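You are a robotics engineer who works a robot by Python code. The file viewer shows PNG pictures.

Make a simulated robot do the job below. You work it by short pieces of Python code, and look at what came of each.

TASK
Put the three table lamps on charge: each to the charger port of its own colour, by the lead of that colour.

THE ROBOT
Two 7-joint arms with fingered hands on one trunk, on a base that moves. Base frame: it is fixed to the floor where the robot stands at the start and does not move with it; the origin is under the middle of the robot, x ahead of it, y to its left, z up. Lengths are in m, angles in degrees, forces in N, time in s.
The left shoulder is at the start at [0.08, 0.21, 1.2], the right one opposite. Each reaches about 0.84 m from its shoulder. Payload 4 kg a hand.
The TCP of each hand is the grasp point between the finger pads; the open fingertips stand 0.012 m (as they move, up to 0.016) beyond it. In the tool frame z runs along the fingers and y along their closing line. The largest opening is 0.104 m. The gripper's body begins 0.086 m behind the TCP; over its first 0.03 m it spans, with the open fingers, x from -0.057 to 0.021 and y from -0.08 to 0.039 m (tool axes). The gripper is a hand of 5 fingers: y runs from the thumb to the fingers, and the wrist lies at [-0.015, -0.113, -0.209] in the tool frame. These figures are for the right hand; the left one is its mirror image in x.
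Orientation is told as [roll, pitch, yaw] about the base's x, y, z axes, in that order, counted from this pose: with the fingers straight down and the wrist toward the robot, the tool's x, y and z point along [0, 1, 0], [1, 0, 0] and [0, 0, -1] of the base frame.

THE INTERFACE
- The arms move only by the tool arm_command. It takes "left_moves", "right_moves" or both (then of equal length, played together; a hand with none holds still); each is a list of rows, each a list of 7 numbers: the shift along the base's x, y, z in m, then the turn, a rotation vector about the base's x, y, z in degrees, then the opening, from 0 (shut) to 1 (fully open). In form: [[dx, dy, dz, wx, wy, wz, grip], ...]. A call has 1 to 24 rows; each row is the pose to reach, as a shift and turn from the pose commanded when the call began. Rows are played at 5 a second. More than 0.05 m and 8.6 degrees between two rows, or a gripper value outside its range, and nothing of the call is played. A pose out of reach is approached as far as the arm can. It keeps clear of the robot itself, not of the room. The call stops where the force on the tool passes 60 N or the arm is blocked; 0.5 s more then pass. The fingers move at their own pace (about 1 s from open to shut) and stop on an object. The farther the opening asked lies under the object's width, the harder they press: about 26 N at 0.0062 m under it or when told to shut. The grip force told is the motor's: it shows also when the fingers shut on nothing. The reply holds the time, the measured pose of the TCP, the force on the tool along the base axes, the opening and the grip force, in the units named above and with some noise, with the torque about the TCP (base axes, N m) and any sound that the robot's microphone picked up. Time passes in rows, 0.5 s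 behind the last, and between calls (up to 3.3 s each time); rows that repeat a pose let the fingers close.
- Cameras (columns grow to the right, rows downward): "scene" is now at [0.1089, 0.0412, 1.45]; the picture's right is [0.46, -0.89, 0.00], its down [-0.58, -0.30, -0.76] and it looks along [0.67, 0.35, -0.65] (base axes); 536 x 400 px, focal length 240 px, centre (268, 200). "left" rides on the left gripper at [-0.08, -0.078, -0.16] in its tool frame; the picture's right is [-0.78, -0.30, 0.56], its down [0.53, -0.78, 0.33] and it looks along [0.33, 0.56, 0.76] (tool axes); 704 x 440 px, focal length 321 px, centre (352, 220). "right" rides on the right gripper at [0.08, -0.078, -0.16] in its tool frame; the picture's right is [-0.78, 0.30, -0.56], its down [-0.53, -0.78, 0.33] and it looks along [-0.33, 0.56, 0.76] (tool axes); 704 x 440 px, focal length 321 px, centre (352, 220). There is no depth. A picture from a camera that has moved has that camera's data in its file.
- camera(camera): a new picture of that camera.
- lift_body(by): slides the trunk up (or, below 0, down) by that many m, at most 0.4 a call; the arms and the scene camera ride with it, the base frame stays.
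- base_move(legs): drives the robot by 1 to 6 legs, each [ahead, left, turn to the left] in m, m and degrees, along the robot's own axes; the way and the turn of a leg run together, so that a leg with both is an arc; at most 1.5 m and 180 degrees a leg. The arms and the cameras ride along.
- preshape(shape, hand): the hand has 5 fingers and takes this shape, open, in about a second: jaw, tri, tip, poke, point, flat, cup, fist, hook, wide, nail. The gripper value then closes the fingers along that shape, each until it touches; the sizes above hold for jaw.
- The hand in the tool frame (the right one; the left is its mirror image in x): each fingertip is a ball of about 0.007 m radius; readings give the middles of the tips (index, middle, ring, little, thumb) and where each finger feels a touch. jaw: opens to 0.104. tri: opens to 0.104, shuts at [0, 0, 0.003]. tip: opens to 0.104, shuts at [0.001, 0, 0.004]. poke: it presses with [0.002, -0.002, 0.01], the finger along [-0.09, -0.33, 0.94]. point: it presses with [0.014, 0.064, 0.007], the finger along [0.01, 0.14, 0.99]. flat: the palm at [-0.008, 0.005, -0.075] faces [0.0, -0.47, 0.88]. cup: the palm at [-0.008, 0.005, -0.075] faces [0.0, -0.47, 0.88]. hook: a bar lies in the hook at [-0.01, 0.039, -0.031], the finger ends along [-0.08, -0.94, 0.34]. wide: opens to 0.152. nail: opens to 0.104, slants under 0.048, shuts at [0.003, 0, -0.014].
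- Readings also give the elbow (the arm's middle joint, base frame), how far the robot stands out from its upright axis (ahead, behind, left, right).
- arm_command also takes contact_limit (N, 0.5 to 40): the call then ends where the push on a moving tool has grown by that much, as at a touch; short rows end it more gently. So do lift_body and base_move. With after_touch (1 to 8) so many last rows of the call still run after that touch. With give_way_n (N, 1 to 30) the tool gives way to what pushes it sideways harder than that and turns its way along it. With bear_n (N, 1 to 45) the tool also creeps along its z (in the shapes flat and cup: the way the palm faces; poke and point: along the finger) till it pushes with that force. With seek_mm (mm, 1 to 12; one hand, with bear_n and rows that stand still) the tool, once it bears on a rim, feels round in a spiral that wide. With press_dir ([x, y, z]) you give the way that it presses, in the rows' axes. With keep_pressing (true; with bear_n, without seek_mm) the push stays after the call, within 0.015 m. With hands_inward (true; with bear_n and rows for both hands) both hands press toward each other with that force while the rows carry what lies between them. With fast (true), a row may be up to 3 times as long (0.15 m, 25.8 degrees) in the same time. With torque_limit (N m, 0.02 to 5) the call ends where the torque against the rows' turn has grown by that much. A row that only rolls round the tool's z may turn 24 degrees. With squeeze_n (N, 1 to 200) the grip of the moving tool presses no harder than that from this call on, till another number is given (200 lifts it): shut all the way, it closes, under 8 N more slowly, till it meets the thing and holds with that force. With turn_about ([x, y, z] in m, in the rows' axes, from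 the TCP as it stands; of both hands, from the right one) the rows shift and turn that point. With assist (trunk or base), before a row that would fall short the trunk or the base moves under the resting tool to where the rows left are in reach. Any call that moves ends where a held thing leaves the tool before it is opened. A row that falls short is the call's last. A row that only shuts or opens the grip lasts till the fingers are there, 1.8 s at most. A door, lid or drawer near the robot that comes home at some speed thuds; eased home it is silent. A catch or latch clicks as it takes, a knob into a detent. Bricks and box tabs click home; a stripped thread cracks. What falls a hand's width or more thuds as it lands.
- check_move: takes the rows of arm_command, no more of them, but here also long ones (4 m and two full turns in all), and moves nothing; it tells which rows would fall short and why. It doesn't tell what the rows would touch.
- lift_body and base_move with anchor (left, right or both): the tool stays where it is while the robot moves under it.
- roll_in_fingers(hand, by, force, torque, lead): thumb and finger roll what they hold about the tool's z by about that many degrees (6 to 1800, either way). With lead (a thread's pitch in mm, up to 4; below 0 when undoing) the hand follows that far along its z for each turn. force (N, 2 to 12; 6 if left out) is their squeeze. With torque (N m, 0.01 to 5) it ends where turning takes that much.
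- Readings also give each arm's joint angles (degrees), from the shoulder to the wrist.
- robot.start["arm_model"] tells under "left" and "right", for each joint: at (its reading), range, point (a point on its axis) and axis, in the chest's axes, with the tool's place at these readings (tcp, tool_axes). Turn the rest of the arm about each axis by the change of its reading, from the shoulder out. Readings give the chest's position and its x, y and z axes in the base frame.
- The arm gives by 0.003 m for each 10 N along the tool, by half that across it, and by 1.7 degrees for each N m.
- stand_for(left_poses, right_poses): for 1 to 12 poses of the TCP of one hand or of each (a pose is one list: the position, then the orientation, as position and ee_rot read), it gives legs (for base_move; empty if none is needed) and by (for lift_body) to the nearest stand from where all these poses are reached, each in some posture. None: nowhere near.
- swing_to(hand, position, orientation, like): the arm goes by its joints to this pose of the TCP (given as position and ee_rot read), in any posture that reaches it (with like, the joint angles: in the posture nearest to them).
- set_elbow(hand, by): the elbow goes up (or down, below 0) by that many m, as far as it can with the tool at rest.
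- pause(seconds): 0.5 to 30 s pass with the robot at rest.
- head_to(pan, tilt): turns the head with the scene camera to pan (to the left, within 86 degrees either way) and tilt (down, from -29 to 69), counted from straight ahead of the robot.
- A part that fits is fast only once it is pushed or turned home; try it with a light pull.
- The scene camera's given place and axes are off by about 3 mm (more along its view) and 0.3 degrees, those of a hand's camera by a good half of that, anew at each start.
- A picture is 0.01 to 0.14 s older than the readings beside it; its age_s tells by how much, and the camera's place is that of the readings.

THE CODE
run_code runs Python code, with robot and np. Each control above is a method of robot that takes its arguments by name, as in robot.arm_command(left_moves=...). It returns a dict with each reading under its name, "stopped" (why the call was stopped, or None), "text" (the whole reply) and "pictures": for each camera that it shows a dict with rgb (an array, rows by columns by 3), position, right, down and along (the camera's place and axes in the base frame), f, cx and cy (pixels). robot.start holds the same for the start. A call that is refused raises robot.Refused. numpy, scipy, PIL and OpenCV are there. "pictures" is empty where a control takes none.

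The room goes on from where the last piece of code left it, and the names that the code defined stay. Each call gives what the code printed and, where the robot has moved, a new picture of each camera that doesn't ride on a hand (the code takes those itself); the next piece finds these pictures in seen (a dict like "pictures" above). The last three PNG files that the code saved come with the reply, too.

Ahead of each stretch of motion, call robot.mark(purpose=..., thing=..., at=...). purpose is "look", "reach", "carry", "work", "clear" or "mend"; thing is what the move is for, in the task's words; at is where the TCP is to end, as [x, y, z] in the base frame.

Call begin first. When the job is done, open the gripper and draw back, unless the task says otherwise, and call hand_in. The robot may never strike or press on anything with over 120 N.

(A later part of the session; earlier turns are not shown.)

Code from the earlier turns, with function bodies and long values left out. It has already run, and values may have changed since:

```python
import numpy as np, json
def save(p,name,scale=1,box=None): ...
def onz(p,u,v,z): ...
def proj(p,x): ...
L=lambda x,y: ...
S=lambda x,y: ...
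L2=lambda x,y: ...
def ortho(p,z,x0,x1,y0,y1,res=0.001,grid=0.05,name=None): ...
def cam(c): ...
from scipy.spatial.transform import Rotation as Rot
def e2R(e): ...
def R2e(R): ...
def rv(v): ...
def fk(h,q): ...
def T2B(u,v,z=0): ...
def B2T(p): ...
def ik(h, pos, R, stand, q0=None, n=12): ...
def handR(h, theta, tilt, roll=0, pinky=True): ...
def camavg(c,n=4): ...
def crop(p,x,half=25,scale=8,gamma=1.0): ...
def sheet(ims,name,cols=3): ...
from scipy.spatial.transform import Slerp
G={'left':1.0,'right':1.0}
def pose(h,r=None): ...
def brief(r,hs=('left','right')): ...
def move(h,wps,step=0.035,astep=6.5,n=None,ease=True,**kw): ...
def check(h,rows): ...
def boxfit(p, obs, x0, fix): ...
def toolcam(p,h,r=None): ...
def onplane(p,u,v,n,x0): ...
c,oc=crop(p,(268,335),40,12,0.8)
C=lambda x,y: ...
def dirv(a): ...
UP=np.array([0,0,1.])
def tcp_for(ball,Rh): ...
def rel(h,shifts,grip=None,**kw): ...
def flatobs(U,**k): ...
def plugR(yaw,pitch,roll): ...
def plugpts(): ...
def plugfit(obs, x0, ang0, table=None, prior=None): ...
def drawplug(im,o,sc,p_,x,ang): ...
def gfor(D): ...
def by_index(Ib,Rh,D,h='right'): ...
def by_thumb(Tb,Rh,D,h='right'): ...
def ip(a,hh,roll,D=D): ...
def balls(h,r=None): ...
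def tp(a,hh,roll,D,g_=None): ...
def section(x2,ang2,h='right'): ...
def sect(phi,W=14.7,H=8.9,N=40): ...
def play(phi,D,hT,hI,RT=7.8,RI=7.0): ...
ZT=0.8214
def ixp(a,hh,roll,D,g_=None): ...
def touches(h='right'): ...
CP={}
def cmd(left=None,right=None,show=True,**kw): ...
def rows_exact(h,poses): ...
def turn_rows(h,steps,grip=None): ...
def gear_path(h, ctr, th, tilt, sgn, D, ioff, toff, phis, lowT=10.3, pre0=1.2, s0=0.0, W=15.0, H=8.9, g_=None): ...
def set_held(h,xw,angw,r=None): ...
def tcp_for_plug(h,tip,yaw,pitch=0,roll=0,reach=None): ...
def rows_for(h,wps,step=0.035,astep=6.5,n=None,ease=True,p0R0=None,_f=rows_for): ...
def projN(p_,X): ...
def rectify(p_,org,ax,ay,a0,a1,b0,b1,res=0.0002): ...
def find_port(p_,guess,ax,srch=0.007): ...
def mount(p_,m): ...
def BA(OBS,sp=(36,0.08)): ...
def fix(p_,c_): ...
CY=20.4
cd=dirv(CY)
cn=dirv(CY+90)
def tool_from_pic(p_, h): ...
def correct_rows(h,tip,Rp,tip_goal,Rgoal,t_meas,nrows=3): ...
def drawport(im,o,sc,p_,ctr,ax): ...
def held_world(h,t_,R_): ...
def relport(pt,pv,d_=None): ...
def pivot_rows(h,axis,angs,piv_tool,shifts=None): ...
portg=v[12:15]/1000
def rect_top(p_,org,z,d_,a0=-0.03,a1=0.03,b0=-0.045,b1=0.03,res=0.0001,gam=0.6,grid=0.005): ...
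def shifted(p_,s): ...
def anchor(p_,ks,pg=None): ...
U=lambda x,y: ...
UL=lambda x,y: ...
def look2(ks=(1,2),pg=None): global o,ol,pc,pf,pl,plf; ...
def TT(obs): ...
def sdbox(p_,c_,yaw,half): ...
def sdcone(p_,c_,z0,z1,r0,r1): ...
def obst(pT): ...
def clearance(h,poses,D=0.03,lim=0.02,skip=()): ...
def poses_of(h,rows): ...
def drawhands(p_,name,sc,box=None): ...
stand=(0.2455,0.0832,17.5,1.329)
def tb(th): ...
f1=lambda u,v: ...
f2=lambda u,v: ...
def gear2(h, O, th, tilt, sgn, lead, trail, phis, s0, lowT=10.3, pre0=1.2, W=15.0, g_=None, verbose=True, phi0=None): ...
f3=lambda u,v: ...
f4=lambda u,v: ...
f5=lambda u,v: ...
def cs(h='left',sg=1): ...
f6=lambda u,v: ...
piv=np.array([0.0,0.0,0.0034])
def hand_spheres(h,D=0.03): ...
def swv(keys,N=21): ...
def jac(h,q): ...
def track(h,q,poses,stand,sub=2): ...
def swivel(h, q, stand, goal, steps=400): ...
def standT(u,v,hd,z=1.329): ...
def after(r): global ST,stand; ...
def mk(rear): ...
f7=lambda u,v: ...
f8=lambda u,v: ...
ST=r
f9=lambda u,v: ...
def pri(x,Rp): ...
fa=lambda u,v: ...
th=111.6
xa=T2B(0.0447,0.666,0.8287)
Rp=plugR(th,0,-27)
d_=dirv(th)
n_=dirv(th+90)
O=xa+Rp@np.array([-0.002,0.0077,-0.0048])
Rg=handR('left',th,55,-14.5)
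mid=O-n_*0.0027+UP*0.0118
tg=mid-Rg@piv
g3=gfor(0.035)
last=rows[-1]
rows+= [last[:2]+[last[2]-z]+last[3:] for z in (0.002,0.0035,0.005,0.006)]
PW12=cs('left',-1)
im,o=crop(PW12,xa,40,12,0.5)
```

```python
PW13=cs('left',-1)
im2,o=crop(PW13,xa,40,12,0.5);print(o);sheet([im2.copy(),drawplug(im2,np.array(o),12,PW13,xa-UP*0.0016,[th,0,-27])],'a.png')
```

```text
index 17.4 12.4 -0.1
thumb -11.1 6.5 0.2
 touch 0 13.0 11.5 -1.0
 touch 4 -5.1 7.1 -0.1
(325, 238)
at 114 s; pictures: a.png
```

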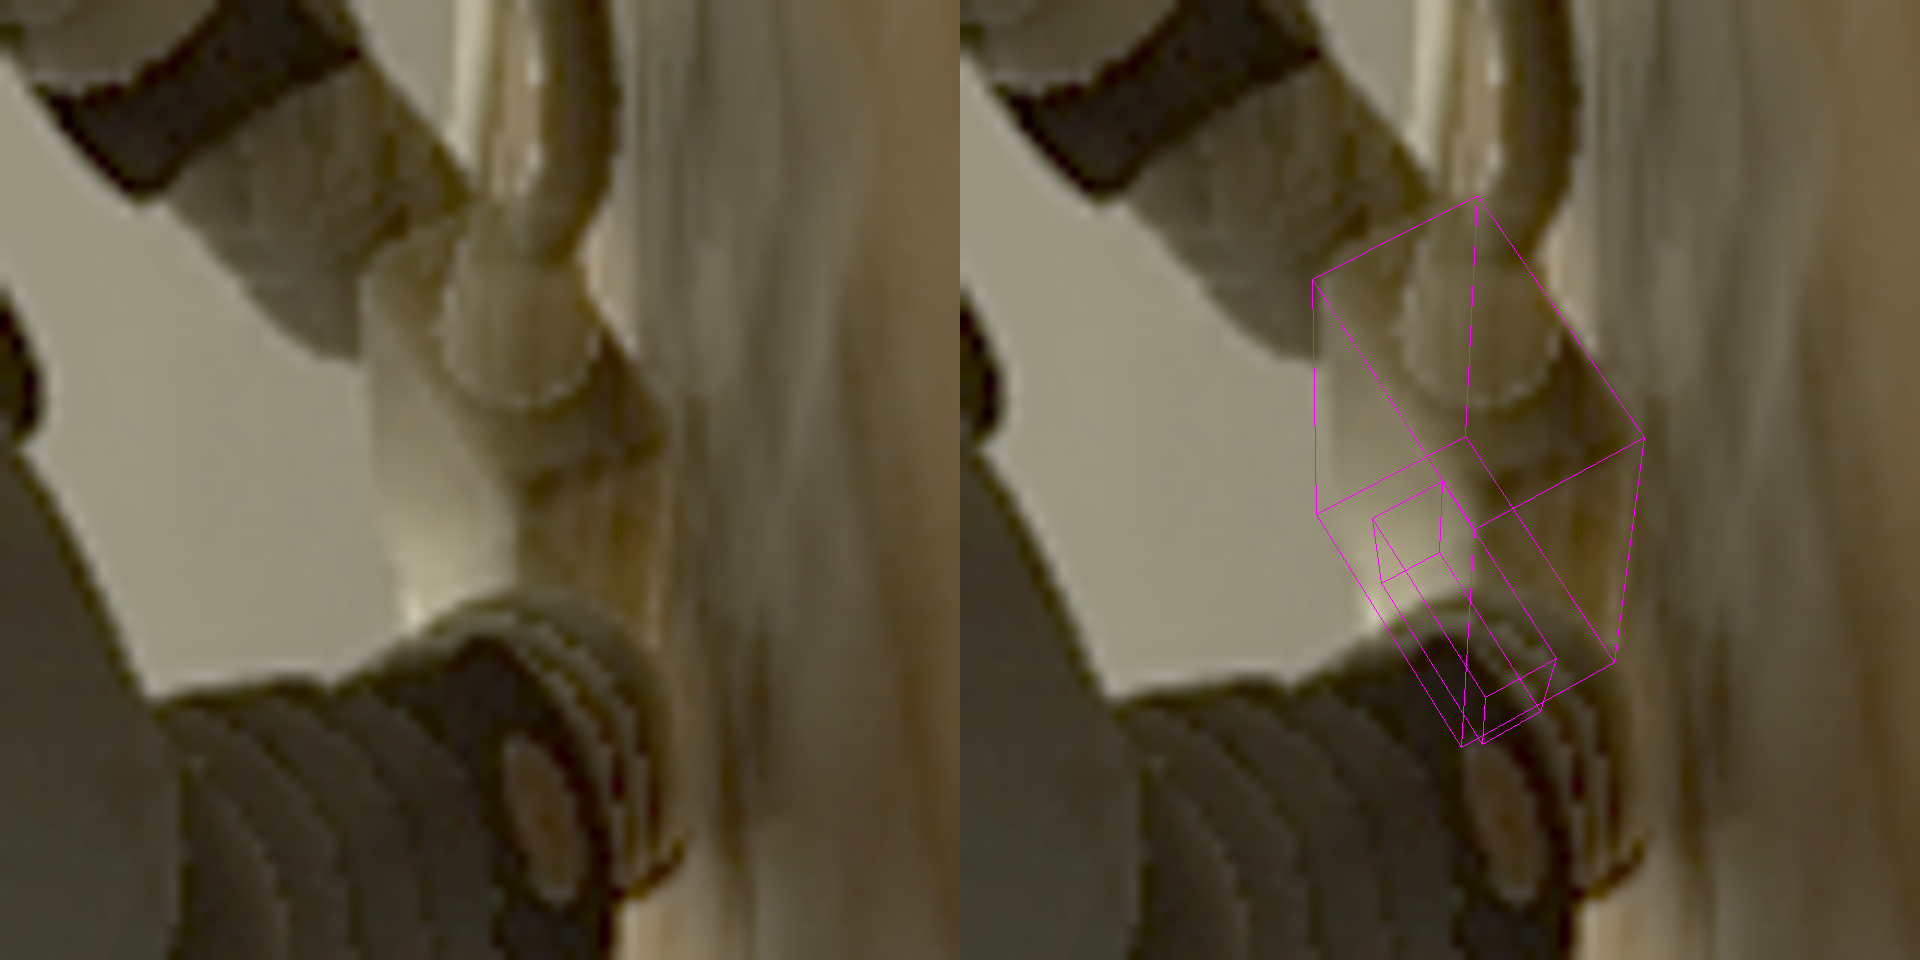

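```python
robot.mark(purpose='work',thing="white lead's flat plug (roll it flat and pinch it)",at=[float(x) for x in CP['left'][0]-UP*0.004])
t0,R0_=CP['left'];ft=np.array(ST['left_fingertips'])
pt0=t0+R0_@ft[4];sq=[];g_=G['left']
for a,dx,dz in [(3.5,1.0,0),(7,2.0,-0.2),(10.5,2.9,-0.5),(13.5,3.6,-0.8),(15,4.0,-1.1),(15,4.0,-1.4),(15,4.0,-1.4)]:
    Rk=rv(d_*a)@R0_;sq.append((pt0-n_*dx/1e3+UP*dz/1e3-Rk@ft[4],Rk,g_))
r=cmd(left=rows_exact('left',sq),squeeze_n=2.5)
```

```text
t 115.9 stopped: None {}
  left [0.5266, 0.583, 0.8295] [55.2, 0.2, 21.5] F [-0.5, -0.7, 0.5] T [-0.03, 0.0, -0.02] w 0.0176 gf 2.3
     q [81.4, 40.9, -125.4, 77.4, -32.1, -67.8, 48.8] elbowT [-0.28   0.625  1.11 ] tips [-0.0003, 0.0145, 0.0035] [0.0005, -0.0149, 0.0021]
   >> left_touch: [[-0.0011, 0.0096, 0.0028], -, -, -, [0.0019, -0.0076, 0.0029]]
   >> left joints allow a turn about the tool's z of: [160.0, -100.0]
at 116 s; pictures: scene
```

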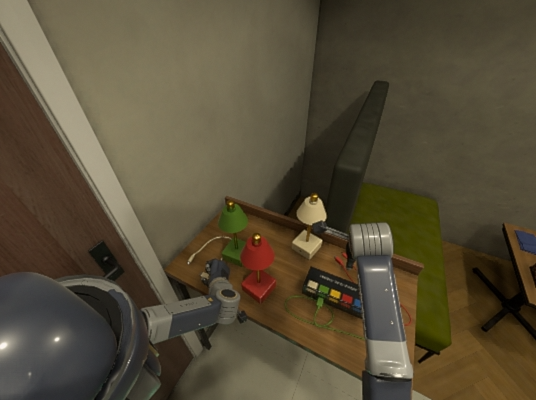

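```python
PW14=cs('left',-1)
xf=np.r_[O[:2],ZT+0.0032]-n_*0.0072+d_*0.002
im2,o=crop(PW14,xf,40,12,0.5);print(o);sheet([im2.copy(),drawplug(im2,np.array(o),12,PW14,xf,[th,0,0])],'a.png')
```

```text
index 20.3 5.9 1.6
thumb -9.1 7.3 0.9
 touch 0 15.4 5.6 0.6
 touch 4 -1.8 8.0 2.4
(324, 235)
at 116 s; pictures: a.png
```

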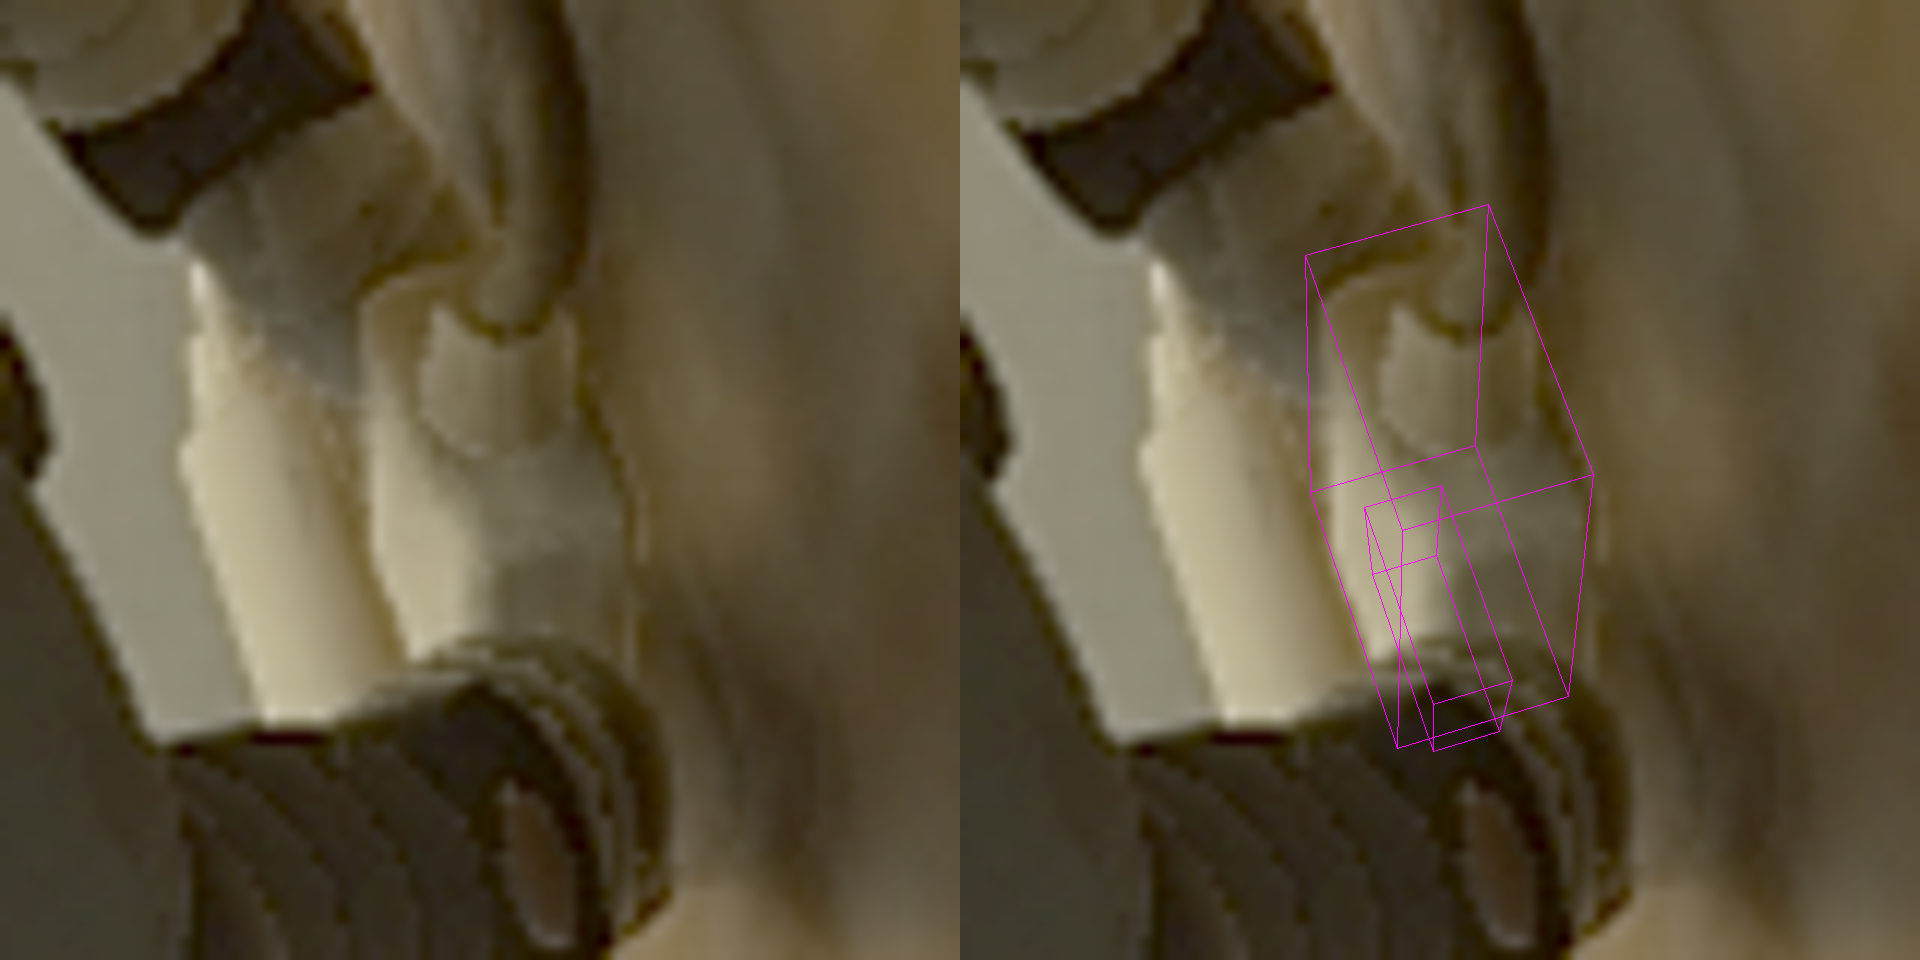

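```python
fb=lambda u,v:(324+u/12,235+v/12)
obs=[(PW14,'rtr',fb(352,298)),(PW14,'rtl',fb(470,555)),(PW14,'rbl',fb(640,490)),(PW14,'ftr',fb(368,545)),(PW14,'boot',fb(510,290))]
t_,R_=tool_from_pic(camavg('left',3),'left');ft=np.array(ST['left_fingertips']);bm=t_+R_@(ft[0]+ft[4])/2
xb,angb,res=plugfit(obs,xf,[th,0,-5],prior=lambda x,Rp:[(x[:3]-bm)@Rp[:,1]*1000]);print(B2T(xb),angb.round(1),res)
for k in(0,4): print((plugR(*angb).T@(t_+R_@ft[k]-xb)*1e3).round(1))
t0,R0_=CP['left']
sq=[(t0-UP*0.0008,rv(-d_*1.0)@R0_,G['left']),(t0-UP*0.0015,rv(-d_*1.5)@R0_,G['left']),(t0-UP*0.0015,rv(-d_*1.5)@R0_,G['left'])]
r=cmd(left=rows_exact('left',sq),squeeze_n=1.5)
```

```text
[0.0457 0.6679 0.8241] [114.6   0.1  -2.7] [ 0.2 -0.5 -0.3 -0.   1.   0.1 -0.2  0.2 -0.7  0.3 -0.2]
[ -3.  -14.5   2.5]
[-2.1 14.8  5.3]
t 117.0 stopped: None {}
  left [0.5277, 0.583, 0.8285] [55.3, -1.4, 21.6] F [0.1, 0.1, 2.3] T [0.0, 0.01, 0.01] w 0.0168 gf 2.0
     q [81.9, 40.6, -126.2, 77.0, -33.9, -67.7, 50.9] elbowT [-0.284  0.623  1.11 ] tips [0.0001, 0.0152, 0.004] [0.0014, -0.0151, 0.0022]
   >> left_touch: [[-0.0015, 0.0099, 0.0051], -, -, -, [-0.0012, -0.014, 0.008]]
   >> left joints allow a turn about the tool's z of: [160.0, -100.0]
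at 117 s; pictures: scene
```

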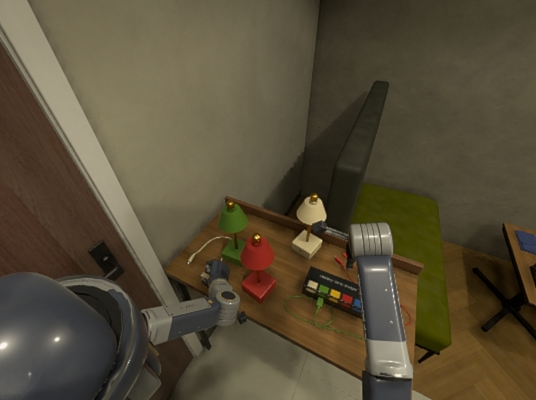

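```python
pc=camavg('right',5);PO2=fix(pc,'right')
i1=rect_top(PO2,portg,0.876,cd,a0=-0.07,a1=0.135,b0=-0.02,b1=0.05,res=0.00014,gam=0.7,grid=0.01)
i2=rect_top(PO2,portg,0.8498,cd,a0=-0.07,a1=0.135,b0=-0.05,b1=0.02,res=0.00014,gam=0.7,grid=0.01)
sheet([i1,i2],'a.png',1);print(portg,CY,cd,cn)
```

```text
[0.73092619 0.24475184 0.84501753] 20.4 [0.93728199 0.34857205 0.        ] [-0.34857205  0.93728199  0.        ]
at 117 s; pictures: a.png
```

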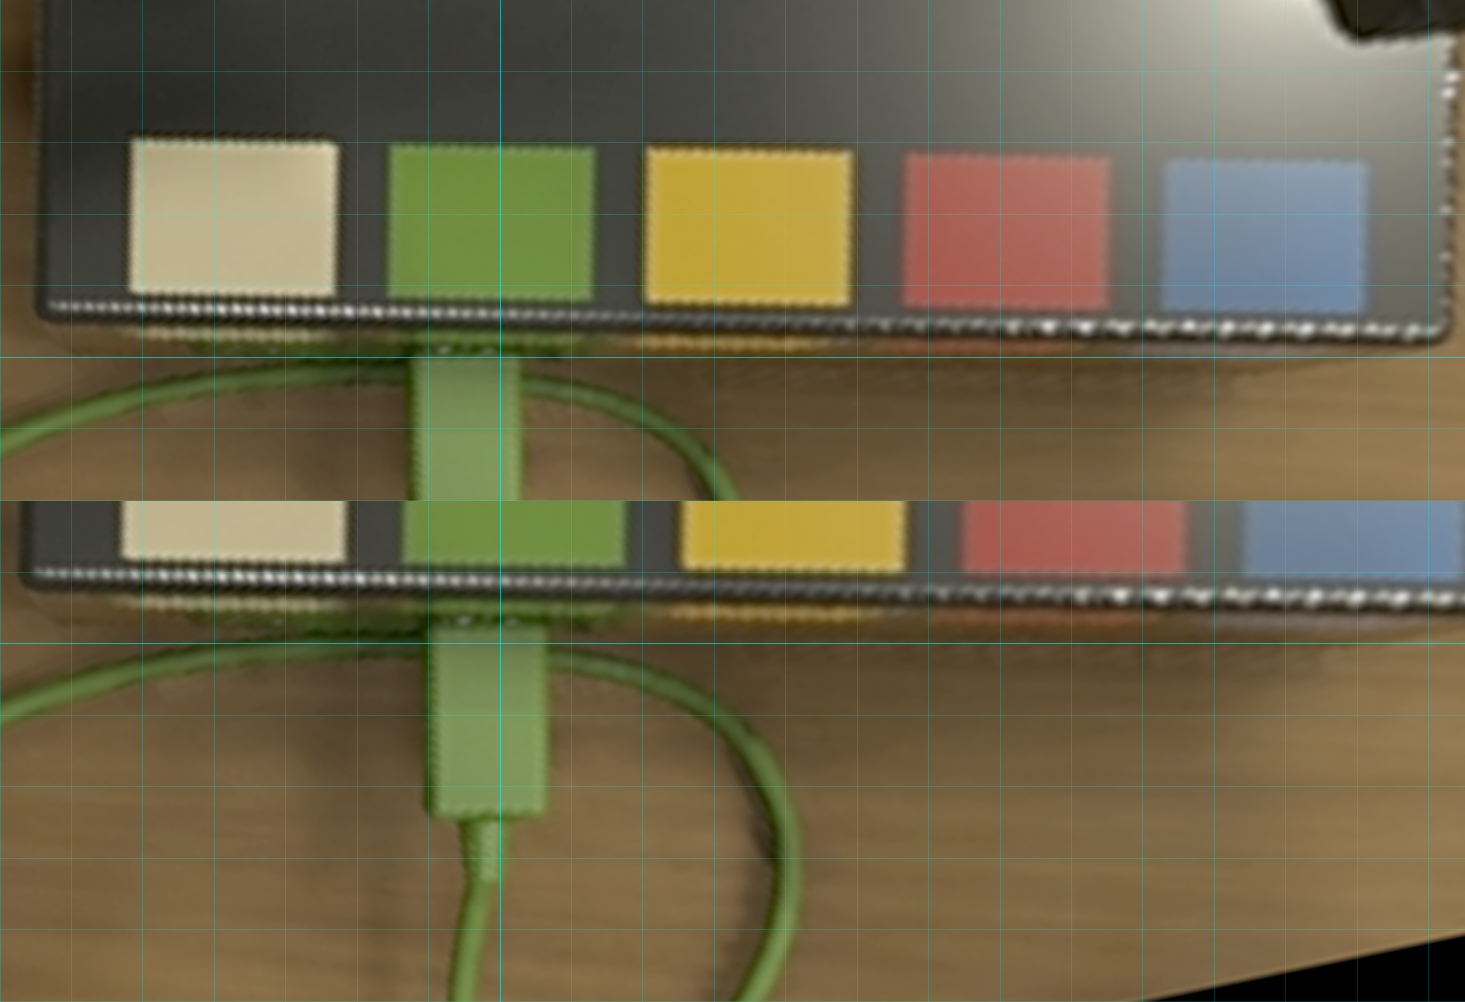

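```python
portg_old=portg.copy()
portg=portg_old+cd*0.0040+cn*0.0015;CY=19.35;cd=dirv(CY);cn=dirv(CY+90);portw=portg+cn*0.036;print(B2T(portw))
CP['left']=(pose('left')[0],CP['left'][1])
Rins=handR('left',CY-2.5,55,0)
def at(u,v,z,thT,tl=55,ro=0):
    R_=handR('left',tb(thT),tl,ro);return (T2B(u,v,z)-R_@piv,R_,0)
pb=portw-cd*(0.016+0.0215+0.002)+UP*0.004;Tb=B2T(pb);print(Tb)
P0=B2T(CP['left'][0]+CP['left'][1]@piv);print(P0)
wps=[at(P0[0]-0.002,P0[1]-0.002,0.845,92),at(0.022,0.60,0.862,62),at(0.0,0.50,0.866,36),at(0.012,0.40,0.868,14),at(0.065,0.335,0.862,2),(pb-Rins@piv,Rins,0)]
rows=rows_for('left',wps,step=0.024,astep=6.5,n=24)
for w in rows: w[6]=0
print(len(rows),clearance('left',poses_of('left',rows)[1:],lim=0.035))
check('left',rows)
tr=track('left',ST['left_joint angles'],poses_of('left',rows),stand)
for x_ in tr[3::4]: print('   ',x_)
```

```text
[0.142  0.3165 0.845 ]
[0.1025 0.3152 0.849 ]
[0.047  0.6653 0.8266]
24 {'red base': (0.033, 'iPIP', 5), 'charger': (0.031, 'ttip', 22), 'table': (0.024, 'iDIP', 0)}
left hand would fall short: row 8, 9, 10, 11, 12, 13, 14, 15, 16, 17, 18, 19, 20 (row 8: joint 1, 3 at its end (1 is at the shoulder); short by 0.006 m and 2.0 degrees; another posture of the arm reaches the last pose; with assist the robot looks for a place from which the rows are in reach)
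left fingertips at the last pose, as now bent (base frame): [[0.689, 0.254, 0.848], [0.645, 0.259, 0.886], [0.647, 0.263, 0.904], [0.648, 0.265, 0.917], [0.68, 0.282, 0.849]]
    (array([  89.,   50., -138.,   90.,  -36.,  -60.,   49.]), array([-0.308,  0.659,  1.15 ]), 0.0)
    (array([  97.,   57., -147.,   97.,  -54.,  -48.,   54.]), array([-0.339,  0.676,  1.179]), 0.0257)
    (array([ 107.,   55., -147.,  102.,  -75.,  -30.,   53.]), array([-0.383,  0.661,  1.173]), 0.0744)
    (array([ 107.,   52., -147.,  102.,  -85.,  -16.,   52.]), array([-0.379,  0.651,  1.157]), 0.0656)
    (array([  91.,   45., -142.,   96.,  -75.,   -6.,   41.]), array([-0.315,  0.642,  1.129]), 0.0001)
    (array([  78.,   38., -126.,   84.,  -75.,    5.,   39.]), array([-0.273,  0.61 ,  1.099]), 0.0)
at 117 s; pictures: scene
```

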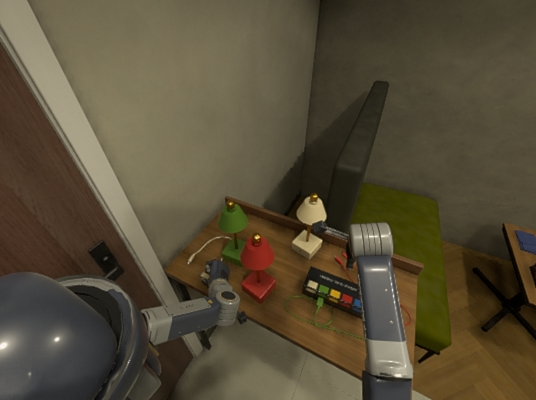

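```python
def chk(h,rows):
    t=robot.check_move(**{h+'_moves':[[float(x) for x in w] for w in rows]})['text'];return t.split('\n')[0][:200]
V={'a':[at(P0[0]-0.002,P0[1]-0.002,0.845,92),at(0.03,0.60,0.875,80),at(0.025,0.50,0.885,66),at(0.04,0.40,0.878,40),at(0.075,0.335,0.864,12),(pb-Rins@piv,Rins,0)],
 'b':[at(P0[0]-0.002,P0[1]-0.002,0.845,92),at(0.03,0.60,0.875,80,50),at(0.02,0.50,0.885,72,45),at(0.04,0.39,0.878,55,48),at(0.08,0.335,0.864,20),(pb-Rins@piv,Rins,0)],
 'c':[at(P0[0]-0.002,P0[1]-0.002,0.845,92),at(0.03,0.60,0.862,62,55,15),at(0.01,0.50,0.866,36,50,25),at(0.02,0.40,0.868,14,50,20),at(0.065,0.335,0.862,2,55,8),(pb-Rins@piv,Rins,0)]}
for k,w_ in V.items():
    rw=rows_for('left',w_,step=0.024,astep=6.5,n=24)
    for w in rw: w[6]=0
    print(k,clearance('left',poses_of('left',rw)[1:],lim=0.03),chk('left',rw))
for zt_ in (1.07,1.05,1.04):
    q1,e1=swivel('left',ST['left_joint angles'],stand,lambda e:abs(e[2]-zt_));print('start',q1.round(0),e1.round(3))
    tr=track('left',q1,poses_of('left',rows),stand)
    for x_ in tr[3::4]: print('   ',x_)
```

```text
a {'red shade': (0.013, 'MCP', 7), 'red base': (0.016, 'itip', 11), 'table': (0.026, 'iDIP', 22)} left hand would fall short: row 12, 13, 14, 15, 16, 17, 18, 19, 20 (row 12: joint 3 at its end (1 is at the shoulder); short by 0.018 m and 4.0 degrees; another posture of the arm reaches the last pos
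b {'red shade': (0.007, 'MCP', 6), 'red base': (0.017, 'itip', 9), 'table': (0.026, 'iDIP', 22)} every row is in reach
c {'red base': (0.017, 'iPIP', 6), 'table': (0.024, 'iDIP', 0)} every row is in reach
start [  96.   28. -119.   77.  -47.  -58.   39.] [-0.329  0.568  1.07 ]
    (array([ 104.,   40., -133.,   90.,  -44.,  -51.,   36.]), array([-0.361,  0.612,  1.108]), 0.0)
    (array([ 107.,   51., -147.,   97.,  -57.,  -40.,   46.]), array([-0.38 ,  0.65 ,  1.155]), 0.002)
    (array([ 107.,   55., -147.,  102.,  -75.,  -30.,   53.]), array([-0.383,  0.661,  1.173]), 0.0741)
    (array([ 107.,   52., -147.,  102.,  -85.,  -16.,   52.]), array([-0.379,  0.651,  1.157]), 0.0656)
    (array([  91.,   45., -142.,   96.,  -75.,   -6.,   41.]), array([-0.315,  0.642,  1.129]), 0.0001)
    (array([  78.,   38., -126.,   84.,  -75.,    5.,   39.]), array([-0.273,  0.61 ,  1.099]), 0.0)
start [ 106.   20. -117.   77.  -54.  -51.   32.] [-0.345  0.523  1.051]
    (array([ 107.,   38., -133.,   90.,  -45.,  -49.,   33.]), array([-0.368,  0.601,  1.101]), 0.001)
    (array([ 107.,   51., -147.,   97.,  -57.,  -40.,   46.]), array([-0.38 ,  0.65 ,  1.155]), 0.002)
    (array([ 107.,   55., -147.,  102.,  -75.,  -30.,   53.]), array([-0.383,  0.661,  1.173]), 0.0741)
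    (array([ 107.,   52., -147.,  102.,  -85.,  -16.,   52.]), array([-0.379,  0.651,  1.157]), 0.0656)
    (array([  91.,   45., -142.,   96.,  -75.,   -6.,   41.]), array([-0.315,  0.642,  1.129]), 0.0001)
    (array([  78.,   38., -126.,   84.,  -75.,    5.,   39.]), array([-0.273,  0.61 ,  1.099]), 0.0)
start [ 106.   20. -117.   77.  -54.  -51.   32.] [-0.345  0.523  1.051]
    (array([ 107.,   38., -133.,   90.,  -45.,  -49.,   33.]), array([-0.368,  0.601,  1.101]), 0.001)
    (array([ 107.,   51., -147.,   97.,  -57.,  -40.,   46.]), array([-0.38 ,  0.65 ,  1.155]), 0.002)
    (array([ 107.,   55., -147.,  102.,  -75.,  -30.,   53.]), array([-0.383,  0.661,  1.173]), 0.0741)
    (array([ 107.,   52., -147.,  102.,  -85.,  -16.,   52.]), array([-0.379,  0.651,  1.157]), 0.0656)
    (array([  91.,   45., -142.,   96.,  -75.,   -6.,   41.]), array([-0.315,  0.642,  1.129]), 0.0001)
    (array([  78.,   38., -126.,   84.,  -75.,    5.,   39.]), array([-0.273,  0.61 ,  1.099]), 0.0)
at 117 s; pictures: scene
```

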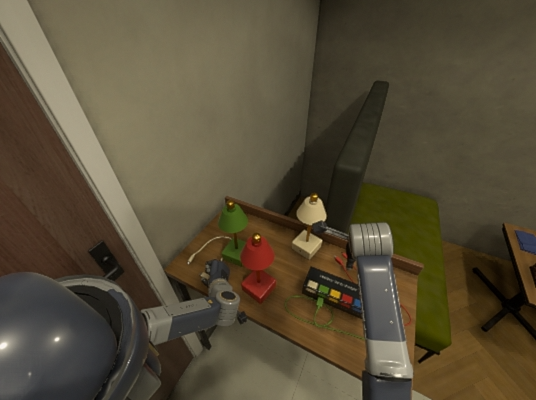

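```python
wps=[at(P0[0]-0.002,P0[1]-0.002,0.845,92),at(0.025,0.60,0.868,62,54,15),at(0.006,0.50,0.872,36,49,25),at(0.018,0.40,0.872,14,50,20),at(0.065,0.335,0.864,2,55,8),(pb-Rins@piv,Rins,0)]
rows=rows_for('left',wps,step=0.024,astep=6.5,n=24)
for w in rows: w[6]=0
s=chk('left',rows);print(clearance('left',poses_of('left',rows)[1:],lim=0.035),s)
if s.startswith('every'):
    robot.mark(purpose='carry',thing="white lead's flat plug to the white charger port",at=[float(x) for x in wps[-1][0]])
    r=cmd(left=rows,squeeze_n=4)
```

```text
{'red shade': (0.029, 'MCP', 8), 'red base': (0.024, 'iPIP', 6), 'charger': (0.031, 'ttip', 22), 'table': (0.024, 'iDIP', 0)} every row is in reach
t 122.3 stopped: None {}
  left [0.6804, 0.267, 0.8504] [55.3, 0.0, -73.1] F [-0.4, 0.3, 0.3] T [-0.01, -0.02, 0.01] w 0.0168 gf 3.1
     q [76.4, 39.4, -127.8, 84.6, -43.0, 1.9, 9.0] elbowT [-0.264  0.621  1.103] tips [-0.0007, 0.0133, 0.0034] [0.001, -0.0135, 0.0033]
   >> left_touch: [[-0.0015, 0.007, 0.0027], -, -, -, [0.0009, -0.0106, 0.0028]]
   >> left joints allow a turn about the tool's z of: [230.0, -20.0]
at 122 s; pictures: scene
```

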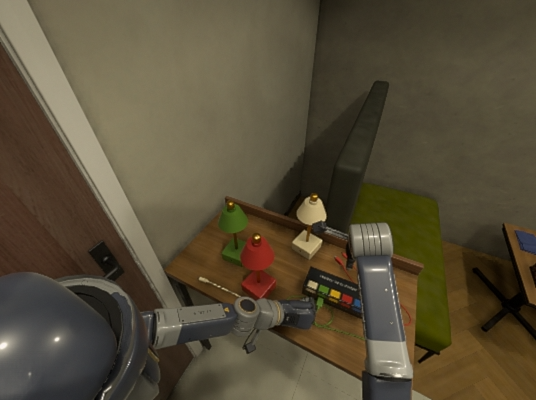

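```python
pl=camavg('left',5);plf=fix(pl,'left');pc=camavg('right',5);pf=fix(pc,'right')
t_,R_=tool_from_pic(pl,'left')
i1=rect_top(pf,portw,0.8498,cd,a0=-0.035,a1=0.055,b0=-0.07,b1=0.02,res=0.0001,gam=0.7)
im,o=crop(plf,t_+R_@[0,0,0.012],45,10,0.5);print(o);drawport(im,np.array(o),10,plf,portw,cn)
sheet([i1,im],'a.png');save(pl,'b.png',1.8)
ps=camavg('scene',4);save(ps,'c.png',5,(150,180,400,350))
```

```text
(323, 236)
at 122 s; pictures: a.png, b.png, c.png
```

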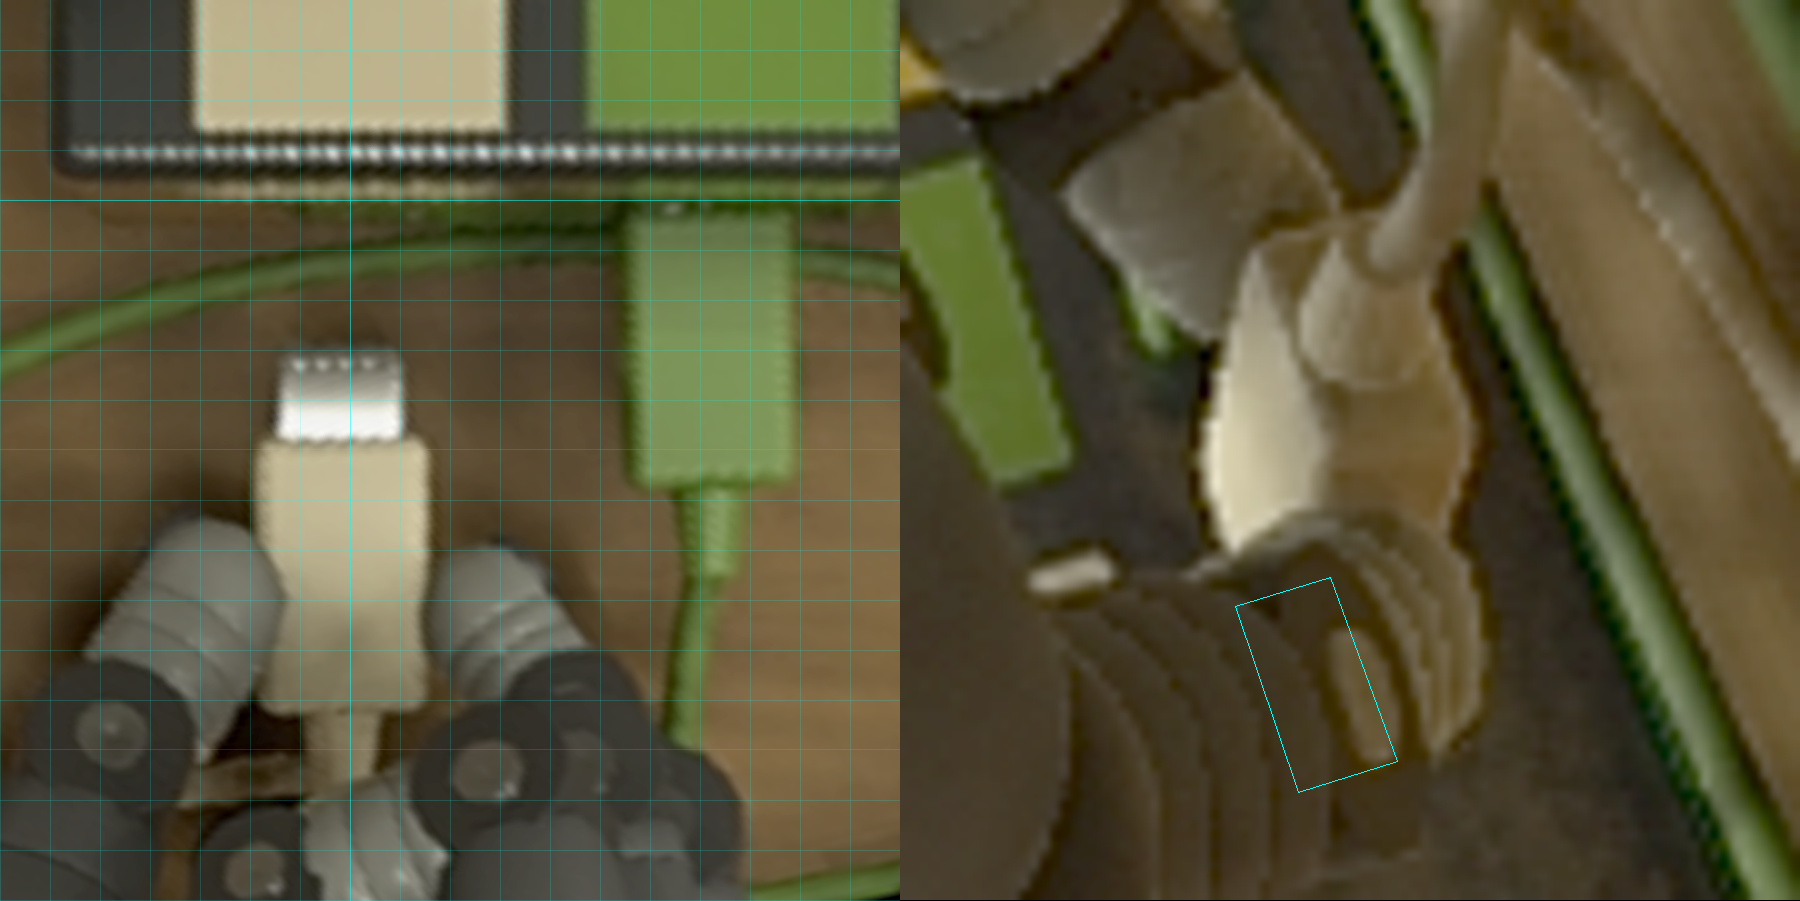

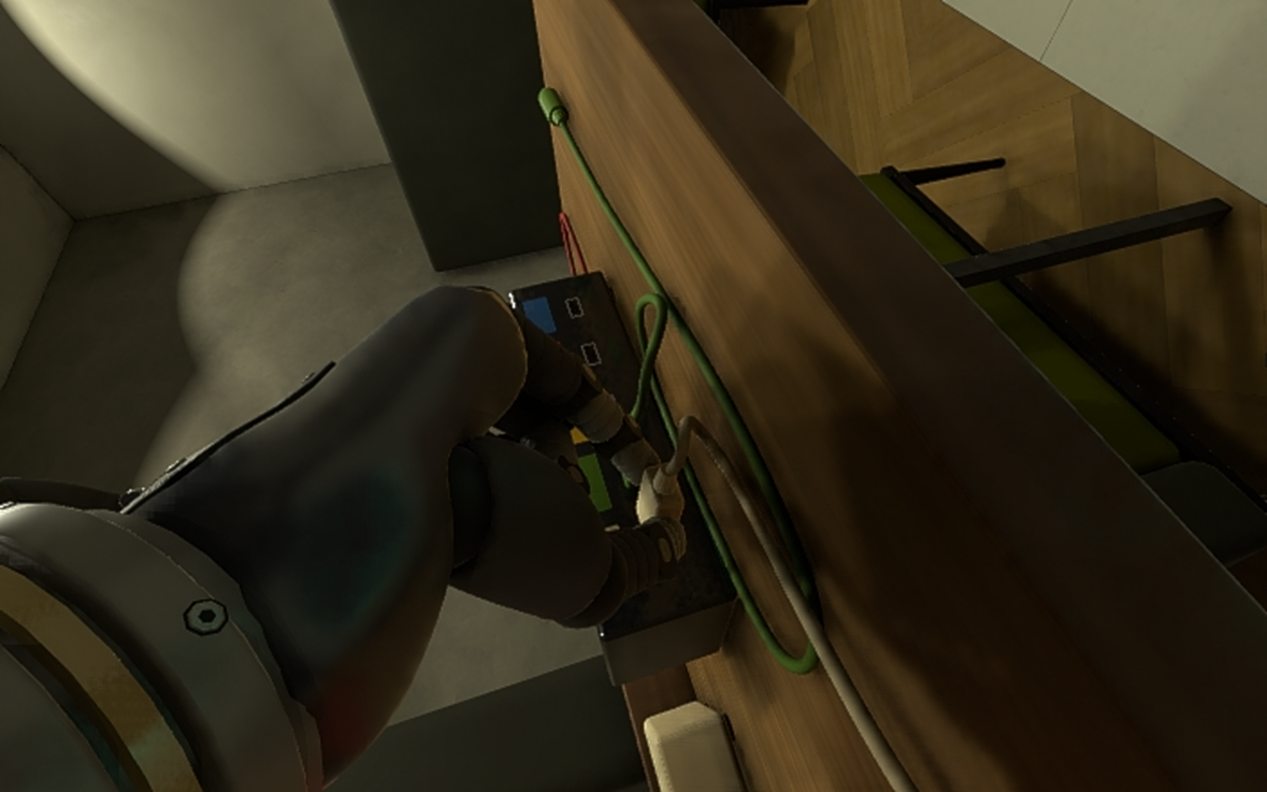

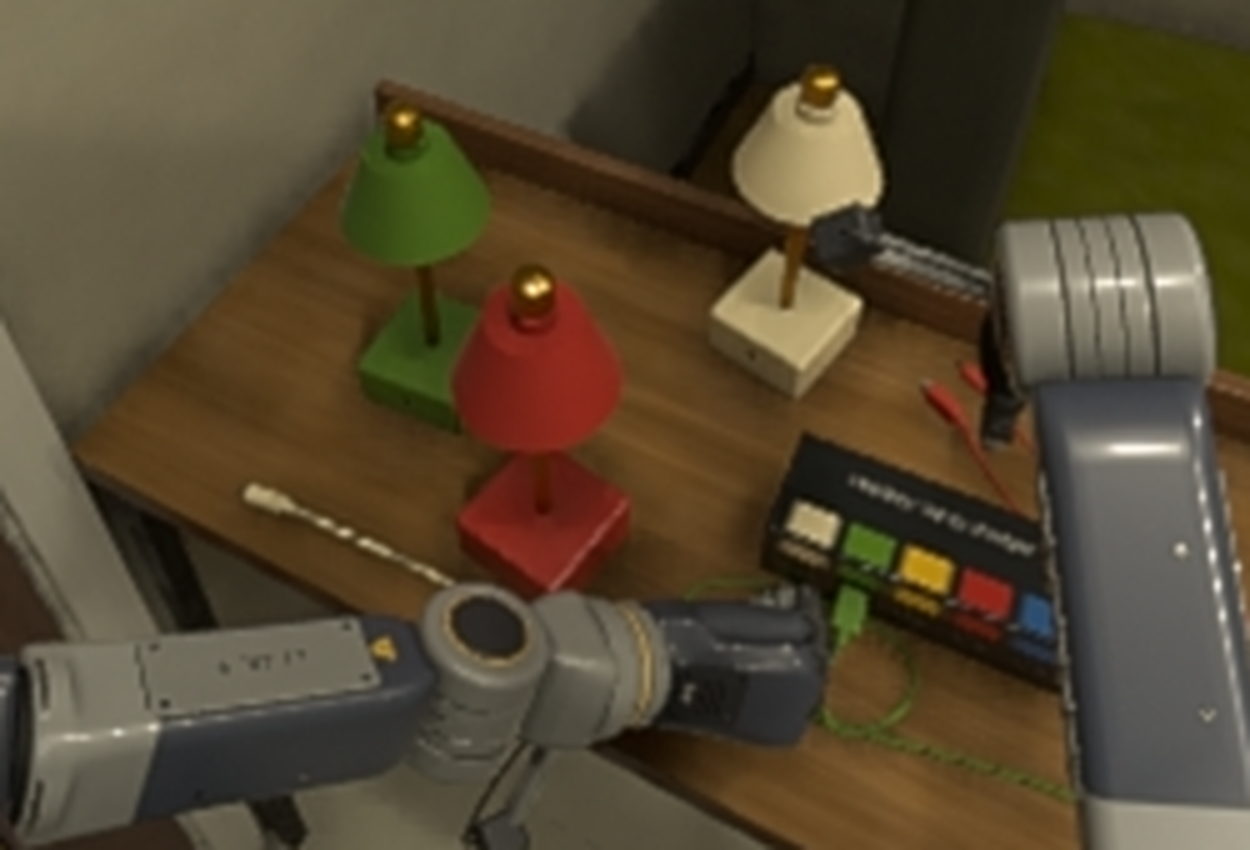

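```python
for k in (2,3): print(k,find_port(plf,portg-cn*0.036*k,-cn,0.008))
im,o=crop(plf,(367,274),24,40,0.5);print(o);im.save('a.png')
im,o2=crop(plf,portg-cn*0.09,30,15,0.45)
for k in (2,3): drawport(im,np.array(o2),15,plf,portg-cn*0.036*k,cn)
im.save('b.png')
```

```text
2 (array([328.40560824, 196.75148258]), array([ 0.13, -1.47]), np.float64(16.7))
3 (array([319.32397878, 170.8576851 ]), array([ 0.02, -1.6 ]), np.float64(16.0))
(343, 250)
at 122 s; pictures: a.png, b.png
```

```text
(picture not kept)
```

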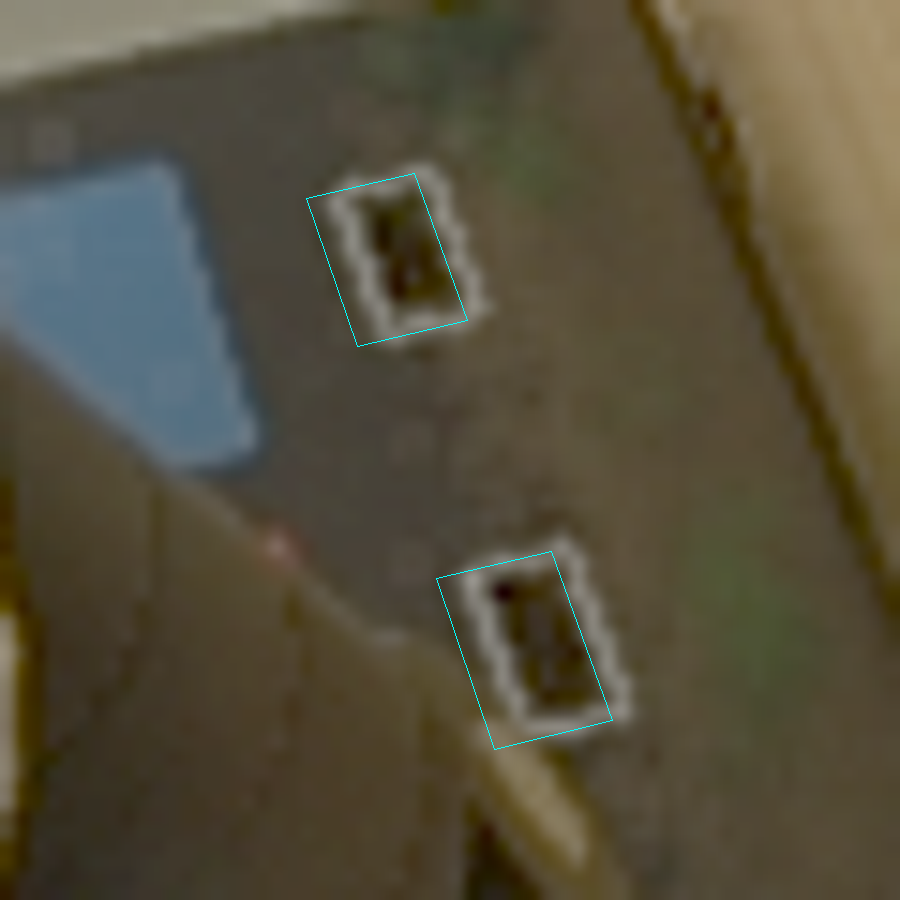

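```python
def topobs(pf_,org,pts,a0=-0.035,b1=0.02,z=0.8498,d_=None):
    d_=cd if d_ is None else d_;n_=np.cross(UP,d_)
    return [(pf_,nm,tuple(proj(pf_,np.r_[org[:2],z]-n_*(a0+x*1e-4)+d_*(b1-y*1e-4)))) for nm,(x,y) in pts.items()]
pla=shifted(plf,UP*0.0015)
fc=lambda u,v:(343+u/40,250+v/40)
obs=[(pla,'rtr',fc(595,400)),(pla,'rbr',fc(1200,270)),(pla,'rtl',fc(915,1250)),(pla,'rbl',fc(1520,1130)),(pla,'ftr',fc(375,1230)),(pla,'boot',fc(1150,390)),(pla,'bootb',fc(1070,760))]
obs+=topobs(pf,portw,{'ftl':(258,440),'ftr':(428,438),'rtl':(257,712),'rtr':(426,710),'mtl':(285,353),'mtr':(399,351)})
xw,angw,res=plugfit(obs,portw-cd*0.037,[CY,0,0]);Rp=plugR(*angw);tip=xw+Rp@[0.0215,0,0]
print('centre',relport(xw,portw),'tip',relport(tip,portw),angw.round(1),res)
im,o=crop(pla,(367,274),24,20,0.5);drawplug(im,np.array(o),20,pla,xw,angw).save('a.png')
t_,R_=tool_from_pic(pl,'left');ft=np.array(ST['left_fingertips'])
for k in(0,4): print((Rp.T@(t_+UP*0.0015+R_@ft[k]-xw)*1e3).round(1))
```

```text
centre [-36.92   0.45   0.67] tip [-15.65   0.58   3.77] [19.7  8.3  0.4] [-0.  -0.4 -0.2 -0.   0.   0.6  0.5  0.2  0.5  1.4  0.1  0.7 -0.3 -0.1  1.   0.8 -0.9  0.2  2.1  0.2 -0.1 -0.3  0.   1.  -0.5  1. ]
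[ -4.  -13.9   3.8]
[-1.6 12.8  4.6]
at 122 s; pictures: a.png
```

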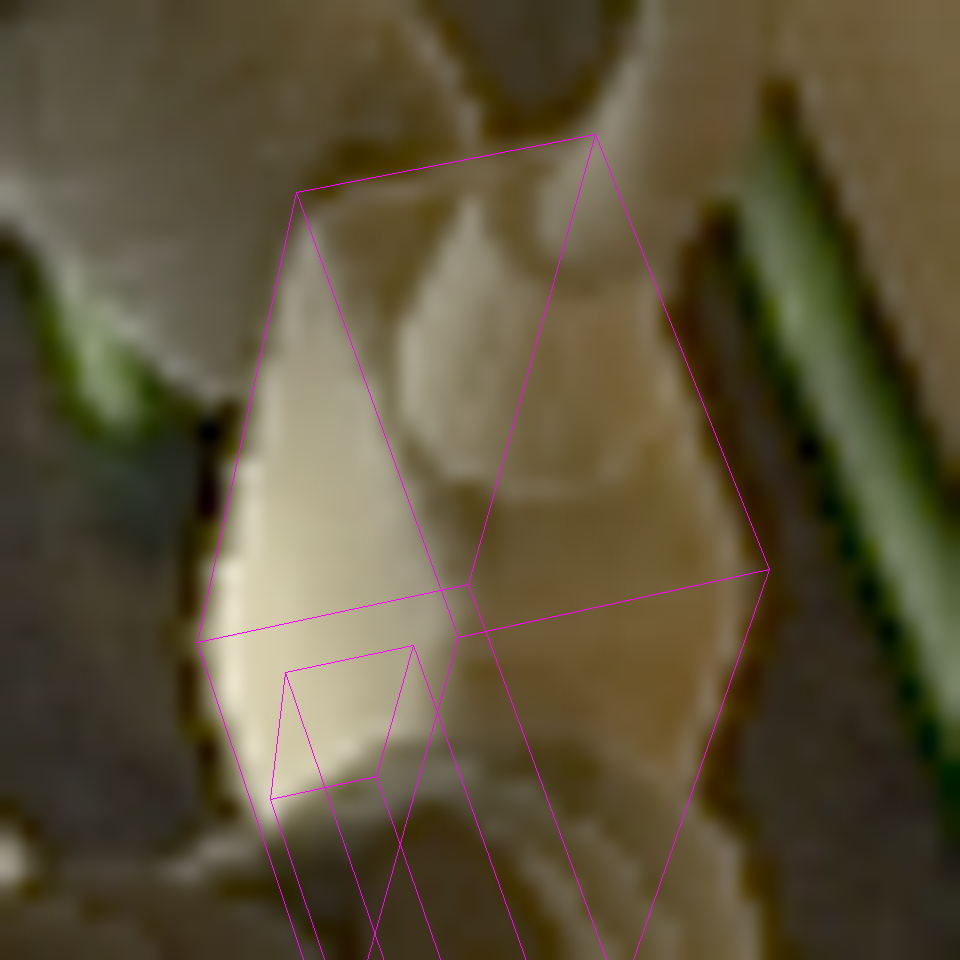

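```python
robot.mark(purpose='carry',thing="white lead's flat plug to the white charger port",at=[float(x) for x in portw-cd*0.028+UP*0.005])
tm=t_+UP*0.0015
rows=correct_rows('left',tip,Rp,portw-cd*0.003,plugR(CY,1.0,0),tm,4)
r=cmd(left=rows,squeeze_n=6)
xe=portw-cd*0.0245
def view(port=None,h='left',ho='right',ks=(2,3),c=(367,274)):
    global pl,plf,pc,pf,pla,t_,R_,oc
    port=portw if port is None else port
    pl=camavg(h,5);plf=fix(pl,h);pc=camavg(ho,5);pf=fix(pc,ho);t_,R_=tool_from_pic(pl,h)
    ab=[find_port(plf,portg-cn*0.036*k,-cn,0.008)[1:] for k in ks];print(ab)
    dz=-np.mean([a[0][1] for a in ab])/1e3;pla=shifted(plf,UP*dz);t_=t_+UP*dz
    i1=rect_top(pf,port,0.8498,cd,a0=-0.035,a1=0.055,b0=-0.07,b1=0.02,res=0.0001,gam=0.7)
    im,oc=crop(pla,c,24,20,0.5);print(oc)
    sheet([i1,im],'a.png')
```

```text
t 123.5 stopped: None {}
  left [0.6934, 0.2718, 0.8507] [48.1, -1.0, -73.1] F [-0.1, -0.1, 0.5] T [-0.01, 0.03, 0.01] w 0.015 gf 3.0
     q [62.1, 49.6, -126.1, 83.5, -33.0, -1.4, 18.8] elbowT [-0.202  0.636  1.144] tips [-0.0007, 0.0133, 0.0034] [0.0007, -0.0132, 0.0034]
   >> left_touch: [[-0.0006, 0.0076, 0.003], -, -, -, [-0.0002, -0.0111, 0.0029]]
   >> left joints allow a turn about the tool's z of: [40.0, -40.0]
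at 124 s; pictures: scene
```

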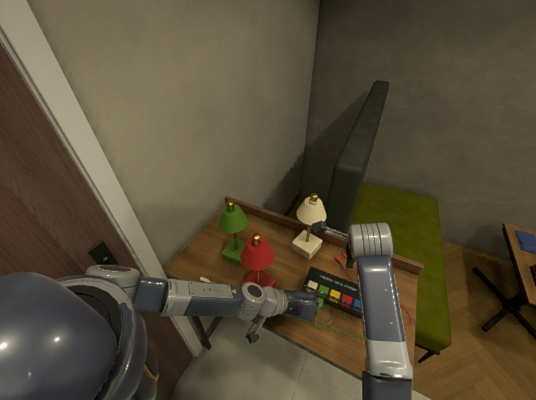

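```python
view()
```

```text
[(array([ 2.59, -2.73]), np.float64(16.3)), (array([ 2.78, -2.83]), np.float64(14.5))]
(343, 250)
at 124 s; pictures: a.png
```

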